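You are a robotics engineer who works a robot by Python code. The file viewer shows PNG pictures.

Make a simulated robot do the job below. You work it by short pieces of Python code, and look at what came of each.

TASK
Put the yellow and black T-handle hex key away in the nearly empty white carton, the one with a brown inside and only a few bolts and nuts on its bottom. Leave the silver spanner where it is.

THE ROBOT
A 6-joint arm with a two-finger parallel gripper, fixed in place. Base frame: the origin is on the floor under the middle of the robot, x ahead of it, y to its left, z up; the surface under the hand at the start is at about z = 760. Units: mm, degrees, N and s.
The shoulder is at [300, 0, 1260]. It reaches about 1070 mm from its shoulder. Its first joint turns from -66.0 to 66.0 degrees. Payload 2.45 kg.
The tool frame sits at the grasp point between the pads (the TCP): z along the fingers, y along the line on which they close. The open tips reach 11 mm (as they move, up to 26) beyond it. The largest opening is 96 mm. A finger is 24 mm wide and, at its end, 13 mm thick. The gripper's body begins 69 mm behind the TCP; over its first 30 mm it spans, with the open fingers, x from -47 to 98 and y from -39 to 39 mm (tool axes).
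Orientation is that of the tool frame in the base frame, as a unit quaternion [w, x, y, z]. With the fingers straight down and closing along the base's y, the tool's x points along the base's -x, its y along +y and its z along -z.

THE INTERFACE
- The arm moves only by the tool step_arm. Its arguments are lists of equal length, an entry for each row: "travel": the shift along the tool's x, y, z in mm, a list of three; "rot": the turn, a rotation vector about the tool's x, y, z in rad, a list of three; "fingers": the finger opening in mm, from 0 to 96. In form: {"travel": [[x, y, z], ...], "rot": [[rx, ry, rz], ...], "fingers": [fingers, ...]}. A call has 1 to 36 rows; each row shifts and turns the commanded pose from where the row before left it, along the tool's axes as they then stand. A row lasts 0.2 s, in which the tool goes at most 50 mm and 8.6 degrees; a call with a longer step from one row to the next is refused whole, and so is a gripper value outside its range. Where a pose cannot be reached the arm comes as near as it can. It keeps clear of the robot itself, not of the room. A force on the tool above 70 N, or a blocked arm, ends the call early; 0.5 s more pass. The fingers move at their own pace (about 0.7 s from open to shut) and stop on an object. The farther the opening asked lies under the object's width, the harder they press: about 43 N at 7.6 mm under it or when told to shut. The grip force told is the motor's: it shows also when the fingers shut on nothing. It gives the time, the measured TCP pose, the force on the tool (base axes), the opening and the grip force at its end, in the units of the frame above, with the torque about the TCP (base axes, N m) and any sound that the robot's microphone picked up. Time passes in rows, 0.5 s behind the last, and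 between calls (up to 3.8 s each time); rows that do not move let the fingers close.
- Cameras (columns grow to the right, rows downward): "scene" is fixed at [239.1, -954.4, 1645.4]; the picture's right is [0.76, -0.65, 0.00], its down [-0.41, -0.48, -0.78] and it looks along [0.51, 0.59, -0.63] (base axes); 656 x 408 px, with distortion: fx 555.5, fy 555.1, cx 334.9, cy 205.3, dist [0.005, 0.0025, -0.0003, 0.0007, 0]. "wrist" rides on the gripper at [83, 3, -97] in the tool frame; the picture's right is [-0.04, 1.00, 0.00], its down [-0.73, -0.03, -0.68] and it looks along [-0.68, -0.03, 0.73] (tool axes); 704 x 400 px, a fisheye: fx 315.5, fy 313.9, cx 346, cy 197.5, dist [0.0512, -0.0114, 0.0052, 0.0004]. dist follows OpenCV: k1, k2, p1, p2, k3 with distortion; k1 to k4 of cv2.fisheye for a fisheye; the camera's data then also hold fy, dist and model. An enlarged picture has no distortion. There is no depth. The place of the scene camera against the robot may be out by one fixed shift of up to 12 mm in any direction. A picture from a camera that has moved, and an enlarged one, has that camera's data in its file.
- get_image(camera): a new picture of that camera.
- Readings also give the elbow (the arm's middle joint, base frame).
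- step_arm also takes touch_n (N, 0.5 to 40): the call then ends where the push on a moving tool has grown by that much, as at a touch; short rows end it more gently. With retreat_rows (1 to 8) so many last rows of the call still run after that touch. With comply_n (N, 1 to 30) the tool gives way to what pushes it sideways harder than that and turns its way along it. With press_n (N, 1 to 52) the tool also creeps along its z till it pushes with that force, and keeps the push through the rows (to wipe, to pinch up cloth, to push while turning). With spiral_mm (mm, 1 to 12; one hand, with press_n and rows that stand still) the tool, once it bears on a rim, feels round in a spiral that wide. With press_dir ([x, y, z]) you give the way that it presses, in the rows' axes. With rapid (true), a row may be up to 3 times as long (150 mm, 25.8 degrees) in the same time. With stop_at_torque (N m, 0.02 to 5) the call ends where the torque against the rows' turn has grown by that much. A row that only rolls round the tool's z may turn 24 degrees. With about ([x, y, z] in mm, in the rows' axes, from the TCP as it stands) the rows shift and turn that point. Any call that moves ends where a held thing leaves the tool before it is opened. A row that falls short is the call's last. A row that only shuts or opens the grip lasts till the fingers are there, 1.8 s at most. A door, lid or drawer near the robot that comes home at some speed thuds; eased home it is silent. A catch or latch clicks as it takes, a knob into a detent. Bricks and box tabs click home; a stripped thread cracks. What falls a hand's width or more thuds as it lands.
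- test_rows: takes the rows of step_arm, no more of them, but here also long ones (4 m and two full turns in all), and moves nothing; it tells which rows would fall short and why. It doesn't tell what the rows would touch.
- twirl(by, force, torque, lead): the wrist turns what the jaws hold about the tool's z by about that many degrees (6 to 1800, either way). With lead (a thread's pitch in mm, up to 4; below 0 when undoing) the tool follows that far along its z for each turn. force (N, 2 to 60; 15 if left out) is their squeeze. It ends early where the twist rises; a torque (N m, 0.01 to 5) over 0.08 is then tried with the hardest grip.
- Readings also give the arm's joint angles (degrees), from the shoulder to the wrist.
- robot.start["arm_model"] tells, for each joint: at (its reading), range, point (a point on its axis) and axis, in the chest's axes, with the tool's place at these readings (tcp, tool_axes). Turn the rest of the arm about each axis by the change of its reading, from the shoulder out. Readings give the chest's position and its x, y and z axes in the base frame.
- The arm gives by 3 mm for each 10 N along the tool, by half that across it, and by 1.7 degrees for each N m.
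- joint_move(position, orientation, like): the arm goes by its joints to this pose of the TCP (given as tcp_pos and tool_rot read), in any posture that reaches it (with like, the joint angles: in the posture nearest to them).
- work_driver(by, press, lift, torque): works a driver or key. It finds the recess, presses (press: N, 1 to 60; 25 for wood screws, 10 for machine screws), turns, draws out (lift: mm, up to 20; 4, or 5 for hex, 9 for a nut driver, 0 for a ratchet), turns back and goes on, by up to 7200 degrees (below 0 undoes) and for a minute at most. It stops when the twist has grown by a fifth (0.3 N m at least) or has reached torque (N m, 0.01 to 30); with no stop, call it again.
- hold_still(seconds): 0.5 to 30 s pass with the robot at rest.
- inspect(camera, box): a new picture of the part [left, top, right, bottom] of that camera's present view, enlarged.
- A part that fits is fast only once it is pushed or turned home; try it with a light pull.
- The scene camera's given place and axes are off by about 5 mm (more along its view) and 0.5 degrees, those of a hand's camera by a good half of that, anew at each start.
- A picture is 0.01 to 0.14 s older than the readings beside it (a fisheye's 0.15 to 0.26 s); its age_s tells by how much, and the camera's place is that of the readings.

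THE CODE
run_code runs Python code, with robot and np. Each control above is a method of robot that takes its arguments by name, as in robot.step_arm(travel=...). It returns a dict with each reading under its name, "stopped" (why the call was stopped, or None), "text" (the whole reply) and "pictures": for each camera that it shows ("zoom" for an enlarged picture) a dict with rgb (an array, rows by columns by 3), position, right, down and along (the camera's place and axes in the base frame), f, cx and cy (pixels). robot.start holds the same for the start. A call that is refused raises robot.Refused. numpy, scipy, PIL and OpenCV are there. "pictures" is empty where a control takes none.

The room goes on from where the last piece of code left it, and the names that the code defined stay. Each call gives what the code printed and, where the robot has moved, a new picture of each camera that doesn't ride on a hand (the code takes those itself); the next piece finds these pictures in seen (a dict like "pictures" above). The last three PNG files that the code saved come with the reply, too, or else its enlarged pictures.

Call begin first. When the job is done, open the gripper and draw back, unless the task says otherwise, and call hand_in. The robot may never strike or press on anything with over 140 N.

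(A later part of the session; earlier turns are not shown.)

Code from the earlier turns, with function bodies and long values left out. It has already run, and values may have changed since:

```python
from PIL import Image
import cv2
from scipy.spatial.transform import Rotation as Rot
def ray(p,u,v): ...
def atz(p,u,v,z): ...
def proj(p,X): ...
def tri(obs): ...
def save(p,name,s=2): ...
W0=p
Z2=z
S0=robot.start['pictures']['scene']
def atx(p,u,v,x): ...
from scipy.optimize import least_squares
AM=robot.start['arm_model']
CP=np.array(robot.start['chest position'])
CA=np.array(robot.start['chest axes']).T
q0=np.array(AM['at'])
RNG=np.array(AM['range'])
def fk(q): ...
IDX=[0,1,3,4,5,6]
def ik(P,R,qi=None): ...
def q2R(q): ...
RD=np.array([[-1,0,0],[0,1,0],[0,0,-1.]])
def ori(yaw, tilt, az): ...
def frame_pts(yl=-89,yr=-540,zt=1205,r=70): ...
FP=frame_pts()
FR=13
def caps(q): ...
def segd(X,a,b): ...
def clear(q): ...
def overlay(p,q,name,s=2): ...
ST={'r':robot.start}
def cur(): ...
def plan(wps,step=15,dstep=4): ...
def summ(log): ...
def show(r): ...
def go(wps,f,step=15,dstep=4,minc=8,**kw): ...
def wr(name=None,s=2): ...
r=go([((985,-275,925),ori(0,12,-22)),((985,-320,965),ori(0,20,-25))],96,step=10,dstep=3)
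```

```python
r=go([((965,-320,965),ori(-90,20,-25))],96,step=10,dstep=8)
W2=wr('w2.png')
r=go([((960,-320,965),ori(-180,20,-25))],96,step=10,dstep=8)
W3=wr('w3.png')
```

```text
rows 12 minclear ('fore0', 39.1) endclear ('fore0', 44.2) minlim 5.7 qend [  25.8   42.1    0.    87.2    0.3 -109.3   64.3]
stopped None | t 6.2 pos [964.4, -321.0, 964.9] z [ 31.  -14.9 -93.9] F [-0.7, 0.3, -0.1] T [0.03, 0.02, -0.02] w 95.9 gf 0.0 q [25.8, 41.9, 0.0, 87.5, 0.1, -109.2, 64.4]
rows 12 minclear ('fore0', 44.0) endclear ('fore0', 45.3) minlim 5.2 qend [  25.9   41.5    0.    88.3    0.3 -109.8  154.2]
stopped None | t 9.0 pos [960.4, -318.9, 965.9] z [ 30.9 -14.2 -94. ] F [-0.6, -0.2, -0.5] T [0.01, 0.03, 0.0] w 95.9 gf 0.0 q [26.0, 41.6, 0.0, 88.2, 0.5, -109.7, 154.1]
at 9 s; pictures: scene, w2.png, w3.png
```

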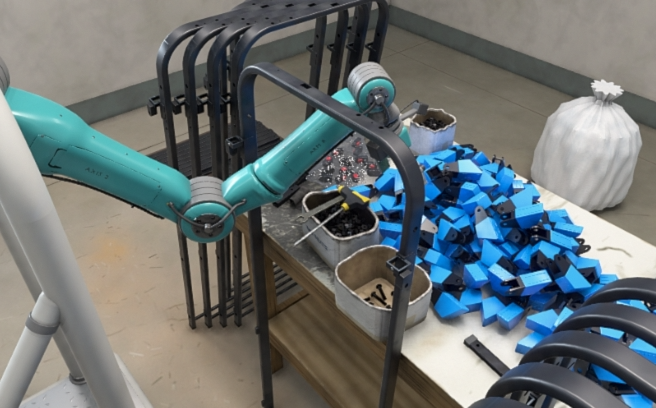

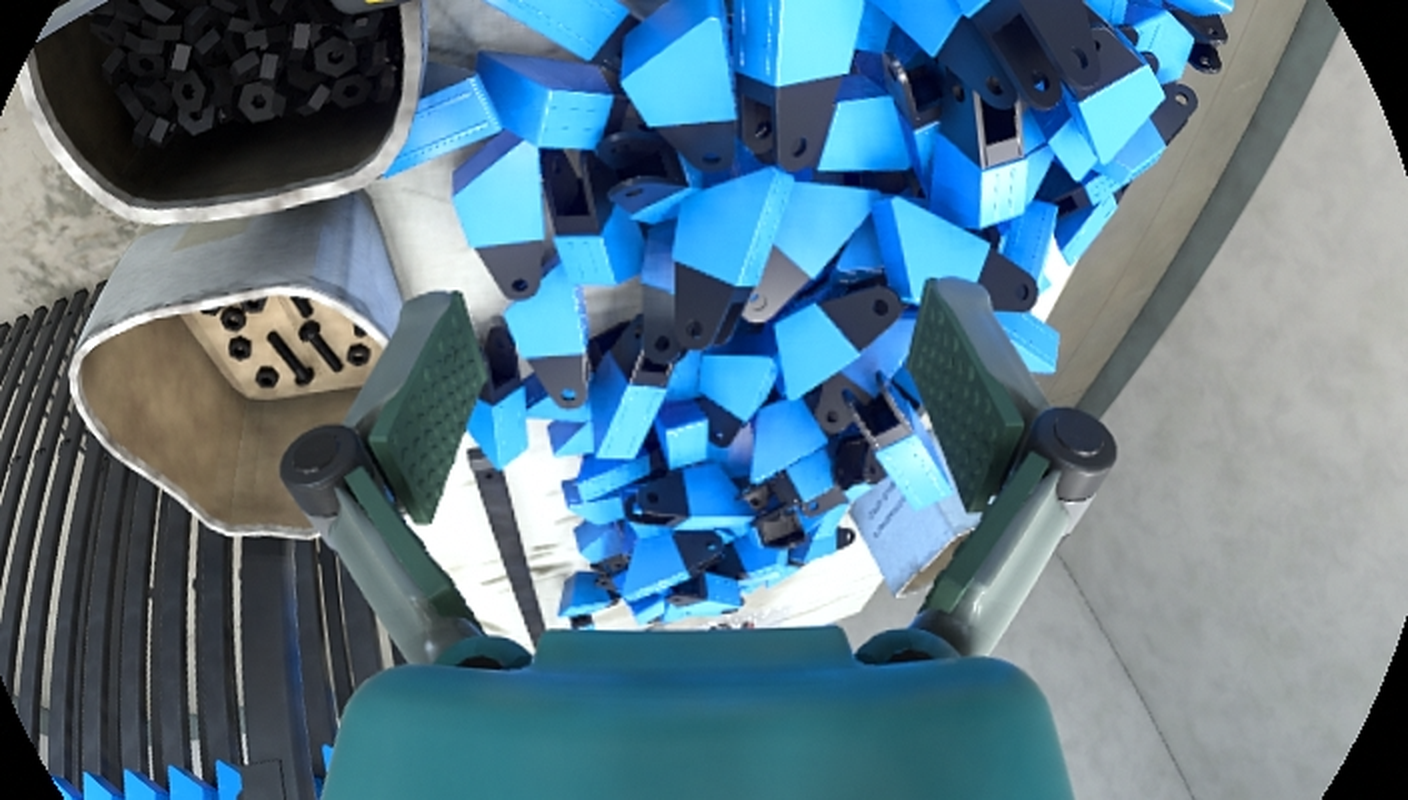

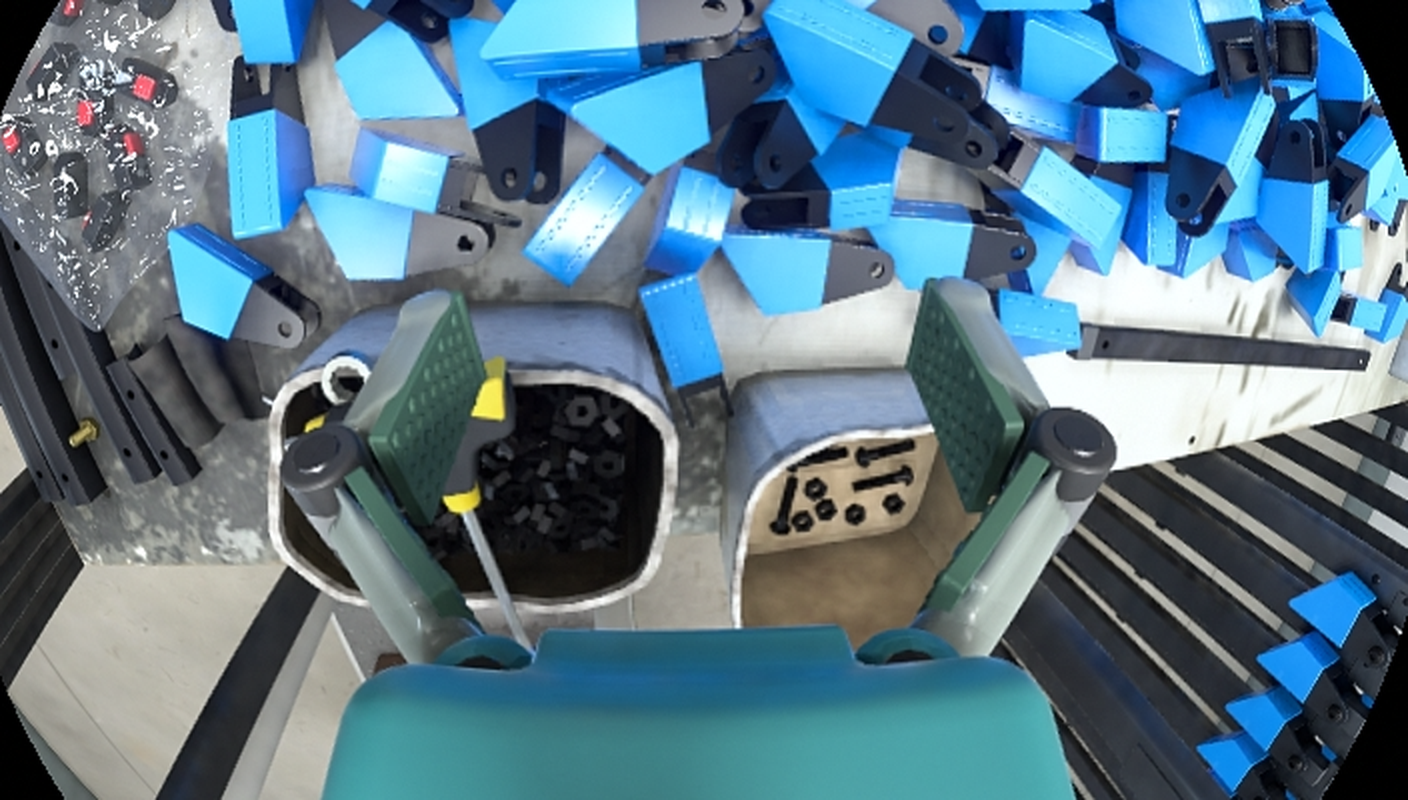

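```python
print('collar',tri([(Z2,340,200),(W3,466/2,511/2)]))
print('corner',tri([(Z2,451,161),(W3,502/2,358/2),(W0,682/2,122/2)]))
print('corner',tri([(W3,502/2,358/2),(W0,682/2,122/2)]))
print('ring',tri([(W3,346/2,380/2),(W0,1007/2,100/2)]))
print('short tip',tri([(W3,265/2,400/2),(W0,1187/2,38/2)]))
for P,o in [((900,-400,930),ori(-180,15,-33)),((880,-410,915),ori(-180,15,-35)),((860,-410,900),ori(-180,12,-35)),((900,-260,935),ori(-180,18,-23)),((880,-260,925),ori(-180,20,-23)),((900,-245,930),ori(-180,18,-10))]:
    T,W,log=plan([(P,o)]);print(P);summ(log)
```

```text
collar (array([ 871. , -235.4,  870. ]), [2.5448175439490788, 2.5448175439490783])
corner (array([ 931.2, -261.3,  875.3]), [3.2925536421062835, 3.4493063880338273, 4.980128769760147])
corner (array([ 930.5, -261.2,  864.6]), [1.9956956770185459, 1.995695677018484])
ring (array([ 926.5, -192.6,  854.8]), [1.227364056800918, 1.2273640568008826])
short tip (array([ 909.6, -127.6,  824.7]), [2.2684454865253554, 2.2684454865252324])
(900, -400, 930)
rows 8 minclear ('wrist', 36.8) endclear ('wrist', 36.8) minlim 4.0 qend [  33.9   40.3    0.    85.7    0.2 -111.   146.3]
(880, -410, 915)
rows 9 minclear ('wrist', 33.5) endclear ('wrist', 33.5) minlim 4.4 qend [  35.4   38.     0.    87.5    0.1 -110.5  144.7]
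(860, -410, 900)
rows 11 minclear ('wrist', 36.0) endclear ('wrist', 37.6) minlim 2.3 qend [  36.4   36.7    0.    88.     0.3 -112.7  143.8]
(900, -260, 935)
rows 6 minclear ('wrist', 26.6) endclear ('wrist', 26.6) minlim -0.7 qend [  23.6   31.9    0.   101.8    0.2 -115.7  156.5]
(880, -260, 925)
rows 8 minclear ('wrist', 19.2) endclear ('wrist', 19.2) minlim 0.6 qend [  24.4   28.4    0.   106.     0.5 -114.4  155.9]
(900, -245, 930)
rows 7 minclear ('wrist', 28.3) endclear ('wrist', 28.3) minlim -0.9 qend [  23.7   31.1    0.   102.4    4.7 -115.9  159. ]
at 9 s; pictures: none, as the robot has not moved
```

```python
r=go([((875,-415,920),ori(-180,15,-35))],96,step=12)
W4=wr('w4.png')
S1=robot.inspect(camera='scene',box=[320,235,445,350])['pictures']['zoom']
r=go([((905,-340,935),ori(-180,18,-28)),((892,-265,928),ori(-180,20,-23))],96,step=12)
W5=wr('w5.png')
save(S1,'s1.png')
```

```text
rows 12 minclear ('wrist', 26.4) endclear ('wrist', 26.4) minlim 3.8 qend [  36.    38.2    0.    88.     0.3 -111.2  144.1]
stopped None | t 11.9 pos [873.9, -416.0, 919.1] z [ 21.6 -14.4 -96.6] F [-0.8, 0.3, 0.7] T [0.01, 0.0, -0.02] w 95.9 gf 0.1 q [36.2, 38.0, 0.0, 88.2, 0.8, -110.8, 143.9]
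rows 14 minclear ('wrist', 23.7) endclear ('wrist', 23.7) minlim 1.3 qend [  24.3   30.     0.   103.7    0.5 -113.7  156. ]
stopped None | t 15.1 pos [893.9, -264.8, 927.8] z [ 31.1 -13.6 -94.1] F [0.3, -0.2, 0.7] T [-0.02, 0.05, 0.0] w 95.9 gf 0.1 q [24.2, 30.0, 0.0, 103.5, 0.3, -113.5, 156.0]
at 15 s; pictures: scene, w4.png, w5.png, s1.png
```

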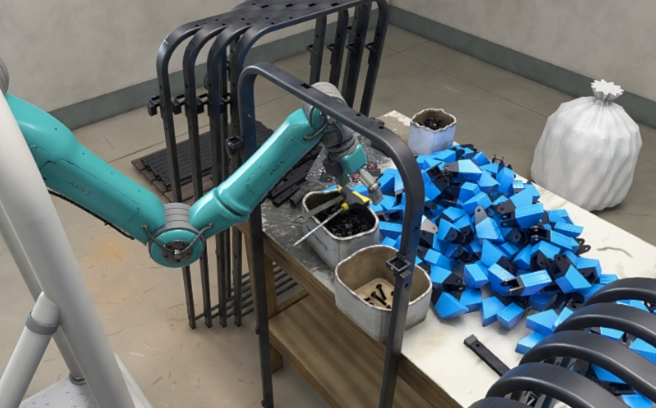

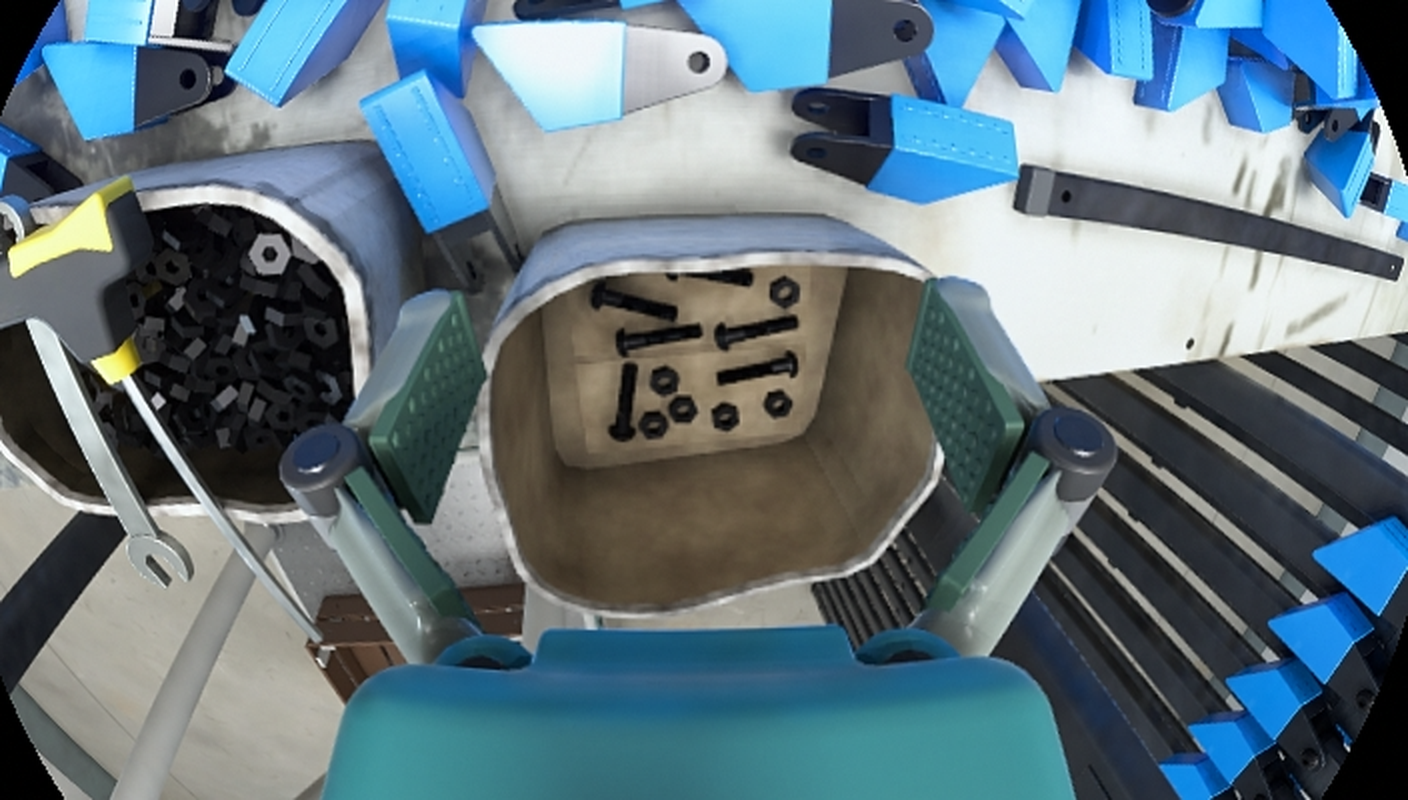

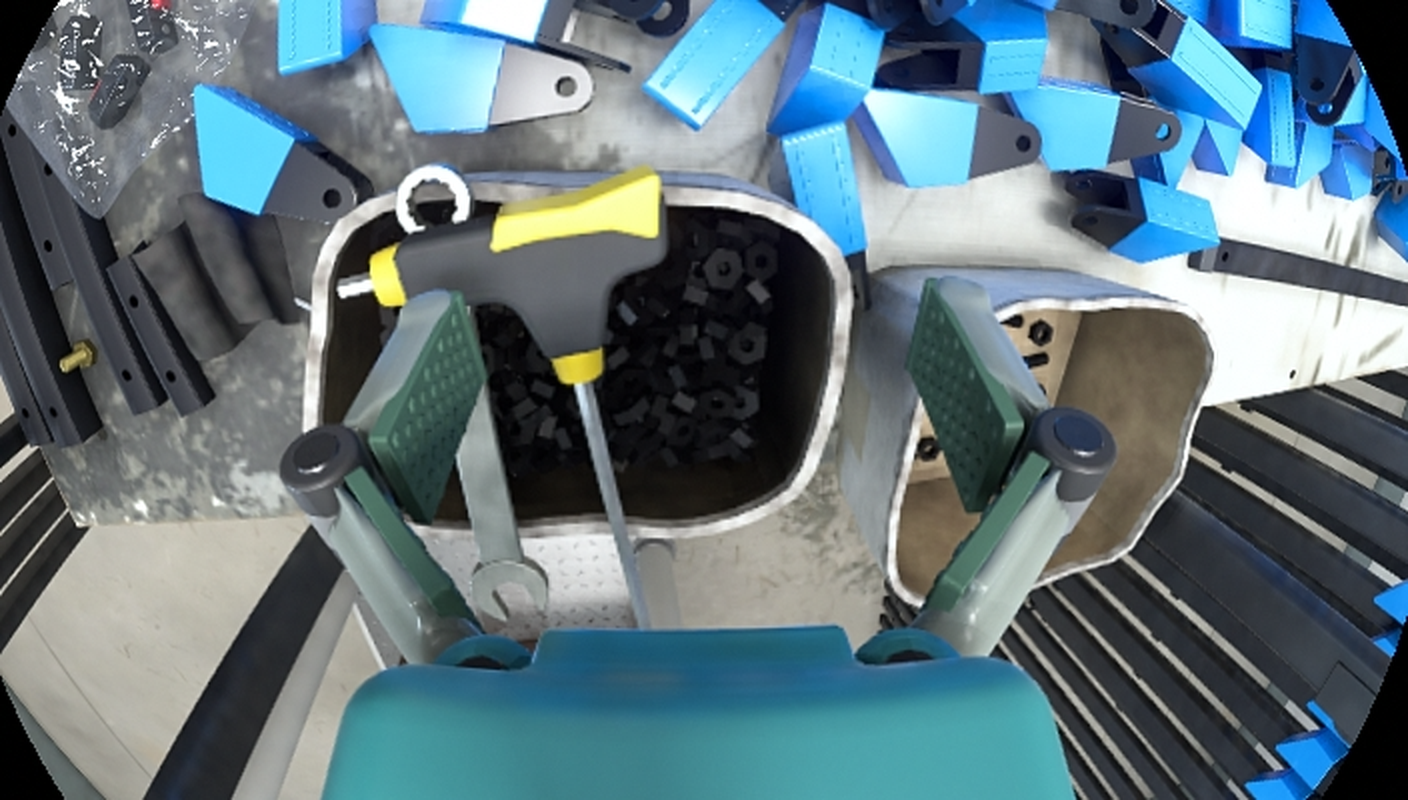

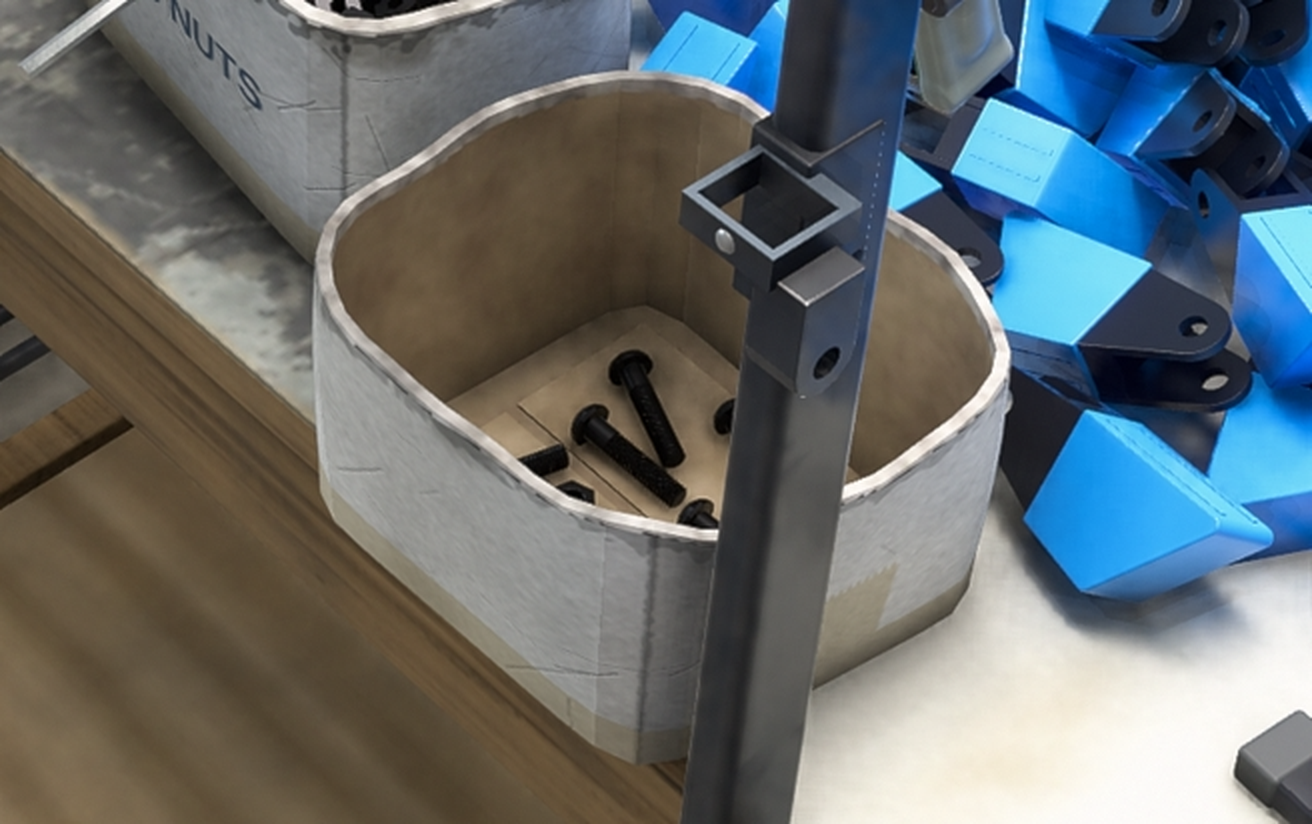

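```python
def T2(name,*obs):
    X,e=tri([(p,u/2,v/2) for p,u,v in obs]);print(name,X,np.round(e,1));return X
T2('collar',(W3,466,511),(W4,126,378),(W5,583,382))
T2('collar+s',(W3,466,511),(W4,126,378),(W5,583,382),(Z2,680,400))
T2('corner',(W3,502,358),(W4,130,177),(W5,655,168),(W0,682,122))
T2('yel low -y',(W3,503,419),(W4,110,249),(W5,659,237),(W0,684,22))
T2('yel low +y',(W4,13,276),(W5,493,250),(W0,960,42))
T2('short tip',(W5,338,291),(W0,1187,38))
T2('short tip',(W5,338,291),(W0,1187,38),(Z2,622,216))
T2('tip',(W4,320,641),(Z2,280,700))
T2('ring',(W5,433,202),(W3,346,380),(W0,1007,100))
T2('jaw',(W5,507,585),(W4,155,560),(Z2,330,480))
T2('bolt head',(W4,627,343),(S1,590,425))
T2('bolt head',(W4,600,295),(S1,630,368))
T2('nut',(W4,778,403),(W3,894,504),(W5,927,450))
T2('nut',(W4,653,425),(W3,802,521))
rim4=[(484,360),(510,312),(560,275),(640,258),(760,256),(860,260),(930,275),(938,470),(895,530),(860,565),(760,590),(680,612),(590,612),(535,590),(500,520),(484,440)]
rimS=[(322,265),(345,210),(440,150),(520,100),(620,78),(700,85),(760,112),(900,222),(965,275),(1003,345),(980,410),(900,470),(845,497),(710,535),(600,518),(520,475),(440,415),(360,345)]
import matplotlib;matplotlib.use('Agg');import matplotlib.pyplot as plt
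fig,ax=plt.subplots(1,3,figsize=(15,6))
for a,zz in zip(ax,(845,855,865)):
    A=np.array([atz(W4,u/2,v/2,zz) for u,v in rim4]);B=np.array([atz(S1,u/2,v/2,zz) for u,v in rimS])
    a.plot(A[:,0],A[:,1],'.-');a.plot(B[:,0],B[:,1],'.-');a.set_aspect('equal');a.grid();a.set_title(zz)
plt.savefig('rim.png')
print('floor',[atz(W4,u/2,v/2,764) for u,v in [(545,320),(560,455),(578,468),(795,440),(812,422),(845,275)]])
print('floorS',[atz(S1,u/2,v/2,764) for u,v in [(450,402),(615,310),(645,306),(685,320),(855,475)]])
print('outer',[atz(W4,u/2,v/2,760) for u,v in [(540,238),(590,216),(830,214)]])
print('tbl edge',[atz(W5,u/2,v/2,760) for u,v in [(85,526),(300,517),(1210,405),(1400,368)]],[atz(W4,u/2,v/2,760) for u,v in [(1050,383),(1400,333)]])
K5=robot.inspect(camera='wrist',box=[150,70,370,210])['pictures']['zoom'];save(K5,'k5.png')
```

```text
collar [ 869.8 -235.2  871. ] [1.9 0.6 1.5]
collar+s [ 870.2 -236.1  870.9] [2.7 0.3 1.2 2.7]
corner [ 930.3 -262.   866. ] [2.7 0.5 1.7 1.4]
yel low -y [ 911.8 -260.5  880. ] [2.4 2.3 1.9 3.9]
yel low +y [ 912.8 -217.8  882.8] [2.6 1.3 3.2]
short tip [ 905.1 -166.   871.1] [1.9 1.9]
short tip [ 906.  -170.5  876.6] [1.7 3.  1.9]
tip [ 726.1 -249.5  856.5] [1.5 1.5]
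ring [ 926.6 -194.9  856.8] [2.2 2.5 0.7]
jaw [ 785.4 -194.4  862.2] [0.9 2.3 1.7]
bolt head [ 812.7 -403.5  770.9] [0.3 0.3]
bolt head [ 837.4 -394.2  770.5] [0.6 0.6]
nut [ 661.6 -521.6  609.5] [ 7.8 24.6 21. ]
nut [ 747.2 -412.2  741.8] [0.7 0.7]
Traceback (most recent call last):
  File "code10", line 20, in <module>
    import matplotlib;matplotlib.use('Agg');import matplotlib.pyplot as plt
    ^^^^^^^^^^^^^^^^^
ModuleNotFoundError: No module named 'matplotlib'
at 15 s; pictures: none, as the robot has not moved
```

```python
def ortho(p,zz,x0=700,x1=960,y0=-540,y1=-130,s=3):
    # top view: up = +x, left = +y
    xs=np.arange(x1,x0,-1/s);ys=np.arange(y1,y0,-1/s)
    X,Y=np.meshgrid(xs,ys,indexing='ij')
    uv=proj(p,np.c_[X.ravel(),Y.ravel(),np.full(X.size,zz)]).reshape(*X.shape,2).astype(np.float32)
    im=cv2.remap(p['rgb'],uv[...,0],uv[...,1],cv2.INTER_CUBIC).copy()
    f=lambda x,y:(int(round((y1-y)*s)),int(round((x1-x)*s)))
    g=im.copy()
    for x in range(int(np.ceil(x0/20))*20,x1,20):
        cv2.line(g,f(x,y1),f(x,y0),(0,255,0),1);cv2.putText(im,str(x),f(x+1,y1),0,.4,(255,0,0),1)
    for y in range(int(np.ceil(y0/20))*20,y1,20):
        cv2.line(g,f(x0,y),f(x1,y),(0,255,0),1);cv2.putText(im,str(y),f(x1-5,y),0,.4,(255,0,0),1)
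    return cv2.addWeighted(im,.75,g,.25,0),f
for zz in (845,850,855,860,865):
    A=np.array([atz(W4,u/2,v/2,zz) for u,v in rim4]);B=np.array([atz(S1,u/2,v/2,zz) for u,v in rimS])
    print(zz,np.mean([min(segd(b[None],A[i-1],A[i])[0] for i in range(len(A))) for b in B]))
im,f=ortho(W4,855)
for u,v in rimS:
    X=atz(S1,u/2,v/2,855);cv2.circle(im,f(X[0],X[1]),3,(255,0,0),-1)
Image.fromarray(im).save('o4.png')
im,f=ortho(W5,870,x0=760,x1=960,y0=-330,y1=-130,s=4);Image.fromarray(im).save('o5.png')
print('floor',[atz(W4,u/2,v/2,764) for u,v in [(545,320),(560,455),(578,468),(795,440),(812,422),(845,275)]])
print('floorS',[atz(S1,u/2,v/2,764) for u,v in [(450,402),(615,310),(645,306),(685,320),(855,475)]])
print('outer',[atz(W4,u/2,v/2,760) for u,v in [(540,238),(590,216),(830,214)]])
print('tbl edge',[atz(W5,u/2,v/2,760) for u,v in [(85,526),(300,517),(1210,405),(1400,368)]],[atz(W4,u/2,v/2,760) for u,v in [(1050,383),(1400,333)]])
K5=robot.inspect(camera='wrist',box=[150,70,370,210])['pictures']['zoom'];save(K5,'k5.png')
```

```text
845 11.052429017271704
850 6.237148512617277
855 2.58548862145333
860 6.301796711814308
865 11.963915768501353
floor [array([ 825.6, -367. ,  764. ]), array([ 750.3, -362.3,  764. ]), array([ 740.8, -370.3,  764. ]), array([ 741.9, -486.6,  764. ]), array([ 752.1, -495.7,  764. ]), array([ 833.6, -509.1,  764. ])]
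floorS [array([ 791.9, -365.9,  764. ]), array([ 855.2, -370.5,  764. ]), array([ 863.3, -375.2,  764. ]), array([ 868.5, -387.3,  764. ]), array([ 862.8, -463.6,  764. ])]
outer [array([ 863.3, -370. ,  760. ]), array([ 870.7, -393. ,  760. ]), array([ 863. , -501.9,  760. ])]
tbl edge [array([761.6, 134.7, 760. ]), array([759.9, -49.6, 760. ]), array([ 757.8, -659.8,  760. ]), array([  755.5, -1012.7,   760. ])] [array([ 754.6, -652.4,  760. ]), array([  752.9, -1163.6,   760. ])]
at 15 s; pictures: o4.png, o5.png, k5.png
```

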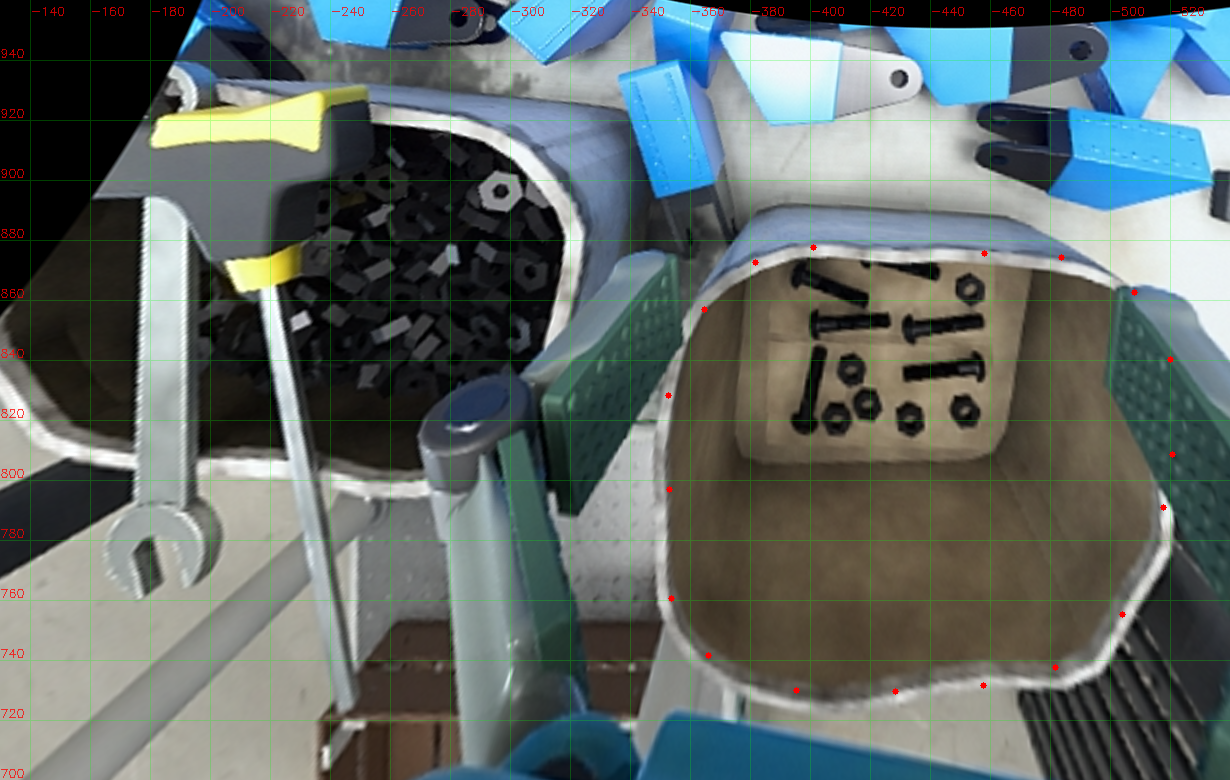

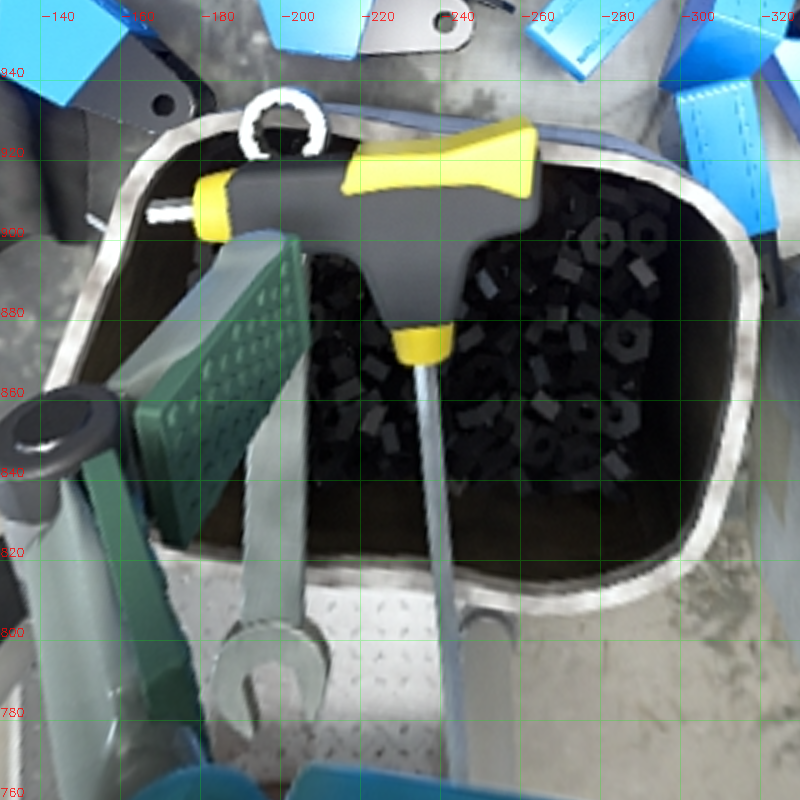

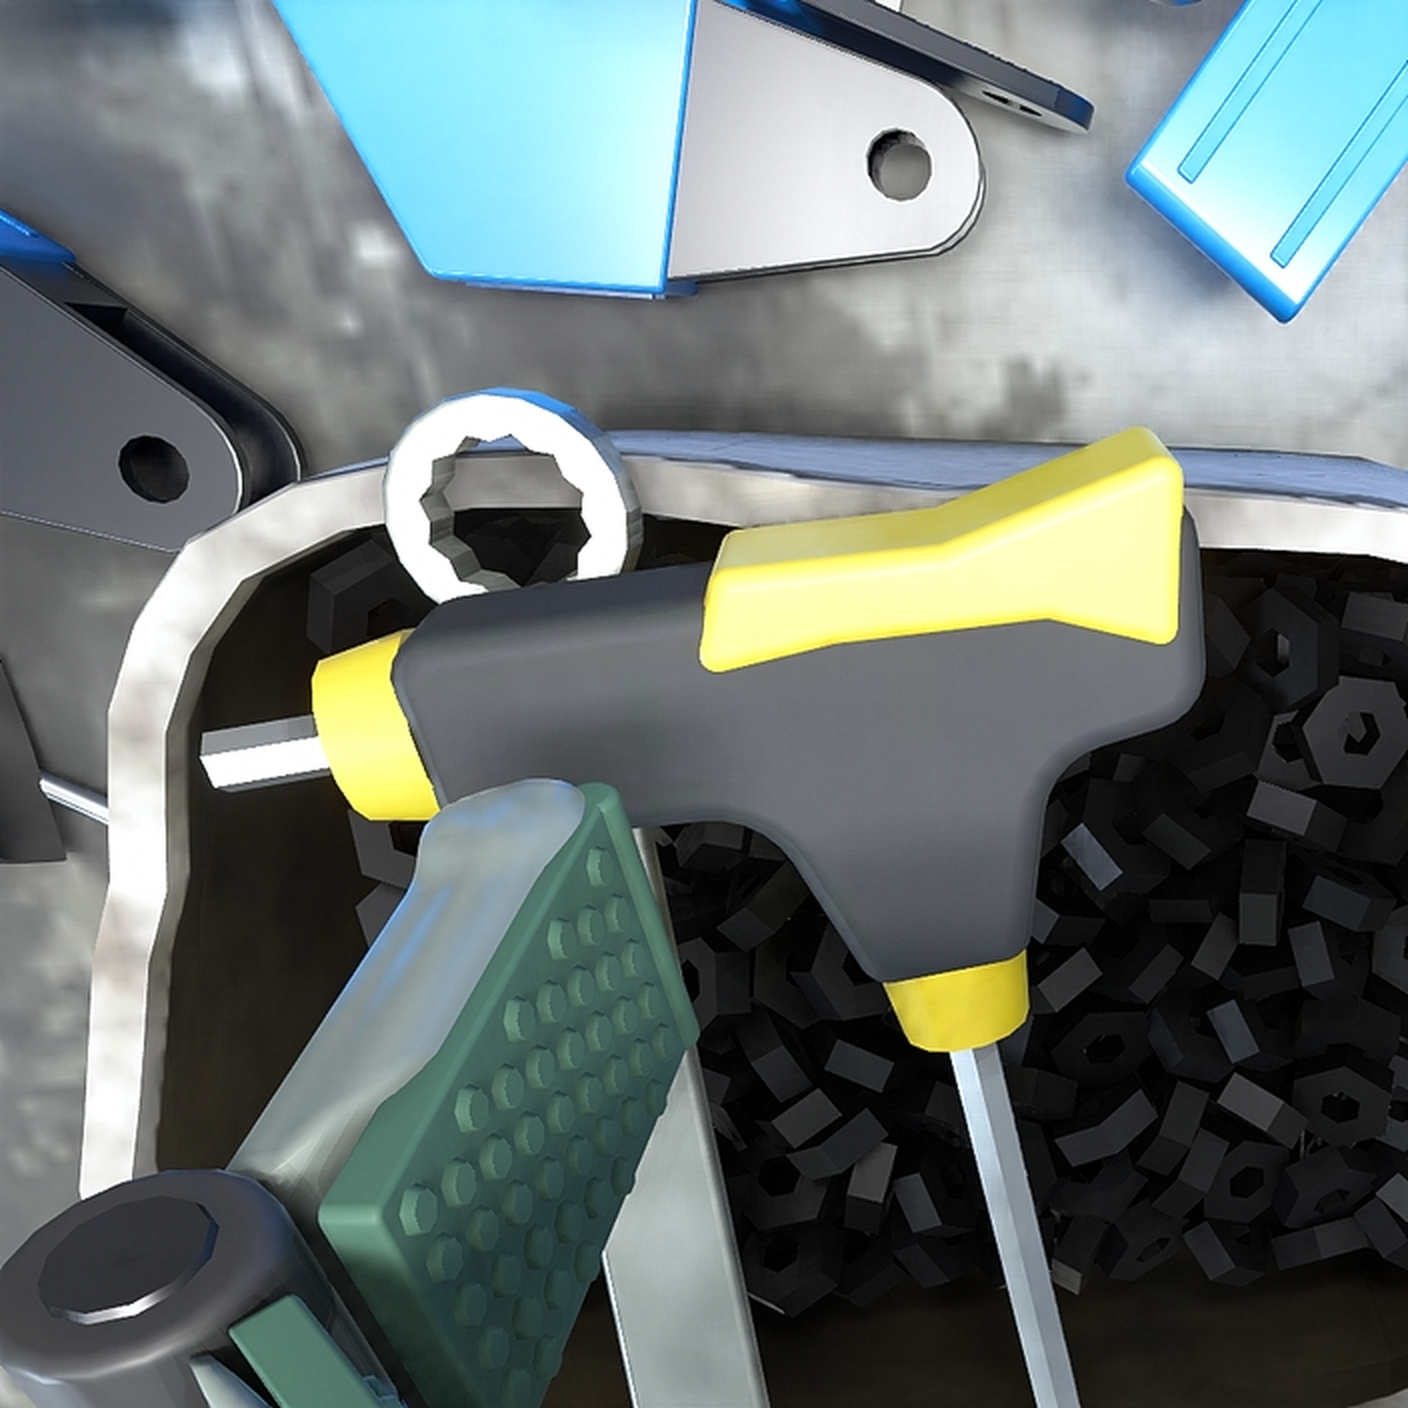

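```python
def ov(p,X,name=None,s=2,col=(255,0,0),im=None):
    if im is None: im=cv2.resize(p['rgb'],None,fx=s,fy=s,interpolation=cv2.INTER_CUBIC).copy()
    X=np.atleast_2d(X);X=X[(X-p['position'])@p['along']>5]
    for u in proj(p,X): cv2.circle(im,(int(u[0]*s),int(u[1]*s)),2,col,-1)
    if name: Image.fromarray(im).save(name)
    return im
ov(W3,FP,'a.png');ov(W4,FP,'b.png')
im,f=ortho(W4,768,x0=720,x1=890,y0=-530,y1=-340,s=5)
im2,f=ortho(S1,768,x0=720,x1=890,y0=-530,y1=-340,s=5)
Image.fromarray(np.hstack([im,im2])).save('c.png')
```

```text
at 15 s; pictures: a.png, b.png, c.png
```

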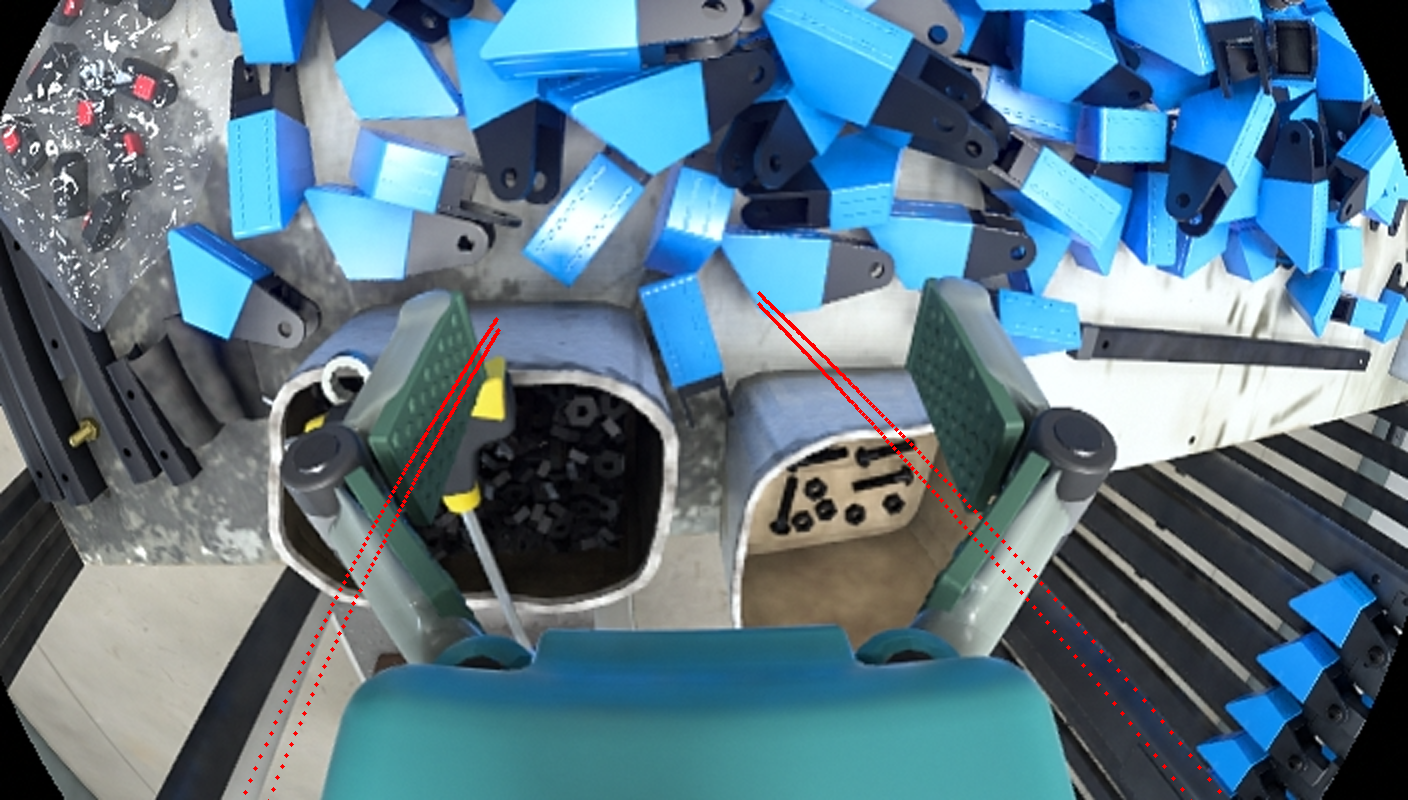

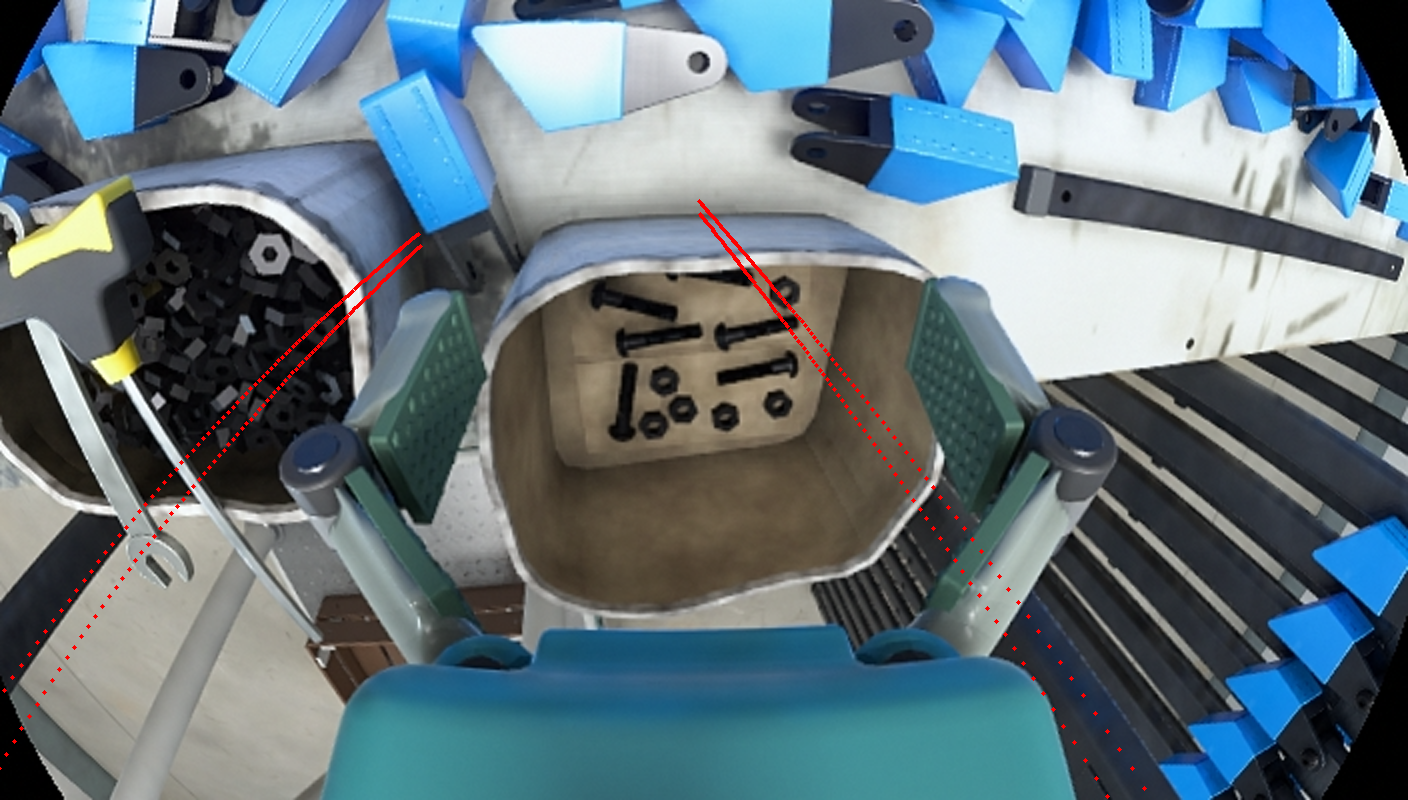

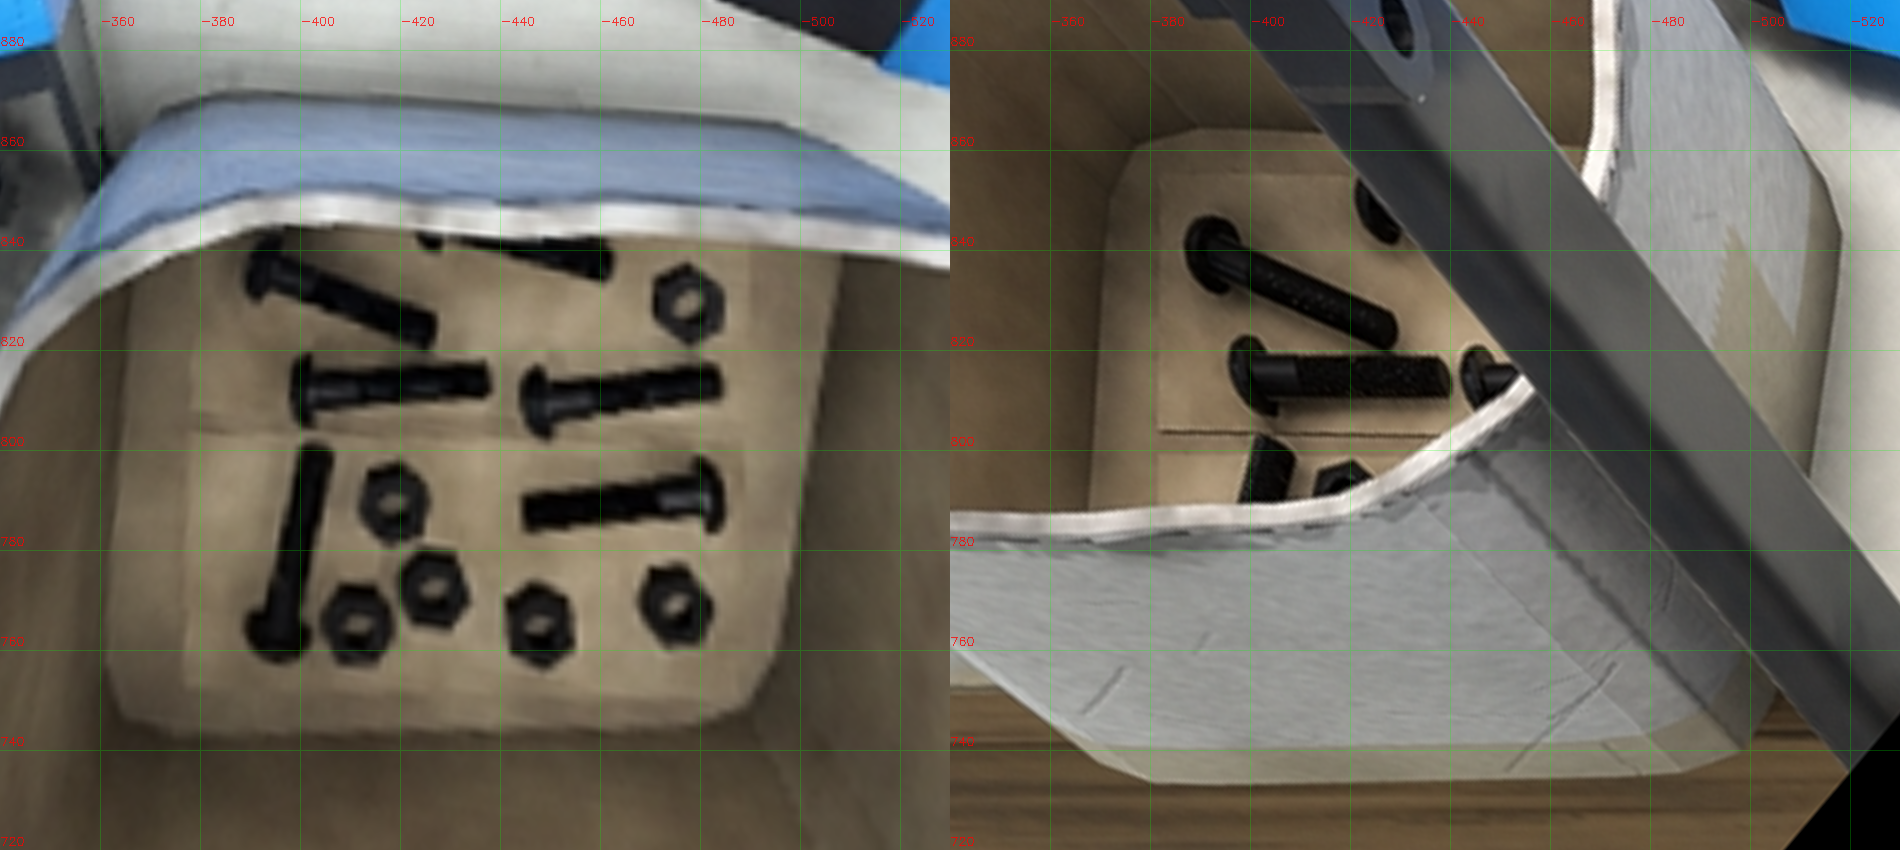

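```python
def fitleg(obs,x0):
    def f(x):
        a=np.array([x[0],x[1],800]);d=np.array([x[2],x[3],1.]);out=[]
        for p,u,v in obs:
            o,r_=ray(p,u/2,v/2);n=np.cross(r_,d);n/=np.linalg.norm(n);out.append((o-a)@n)
        return np.r_[out,x[3]*300]
    s=least_squares(f,x0);print(np.round(s.x[:2],1),s.x[2:]*1000,s.fun);return s.x
L=fitleg([(W3,303,590),(W3,190,795),(W4,98,522),(W4,5,652),(W5,328,555),(W5,190,795),(S0,535,800),(S0,510,430),(S0,495,230)],[730,-80,0,0])
Rr=fitleg([(W3,1022,610),(W3,1190,795),(W4,935,505),(W4,1120,795),(S0,772,810),(S0,800,620),(S0,828,430)],[730,-540,0,0])
Image.fromarray(np.clip((W4['rgb']/255.)**.5*255,0,255).astype('uint8')).resize((1408,800),Image.LANCZOS).save('a.png')
Image.fromarray(np.clip((W3['rgb']/255.)**.5*255,0,255).astype('uint8')).resize((1408,800),Image.LANCZOS).save('b.png')
```

```text
[746.6 -65. ] [42.9  0.6] [ 3.2  4.7  1.6 -3.5 -4.  -2.2 -0.2  0.9 -0.2  0.2]
[ 632.5 -614.1] [64.1  1.3] [ 5.9 -2.4 -2.2  6.   5.4  2.2 -0.3  0.4]
at 15 s; pictures: a.png, b.png
```

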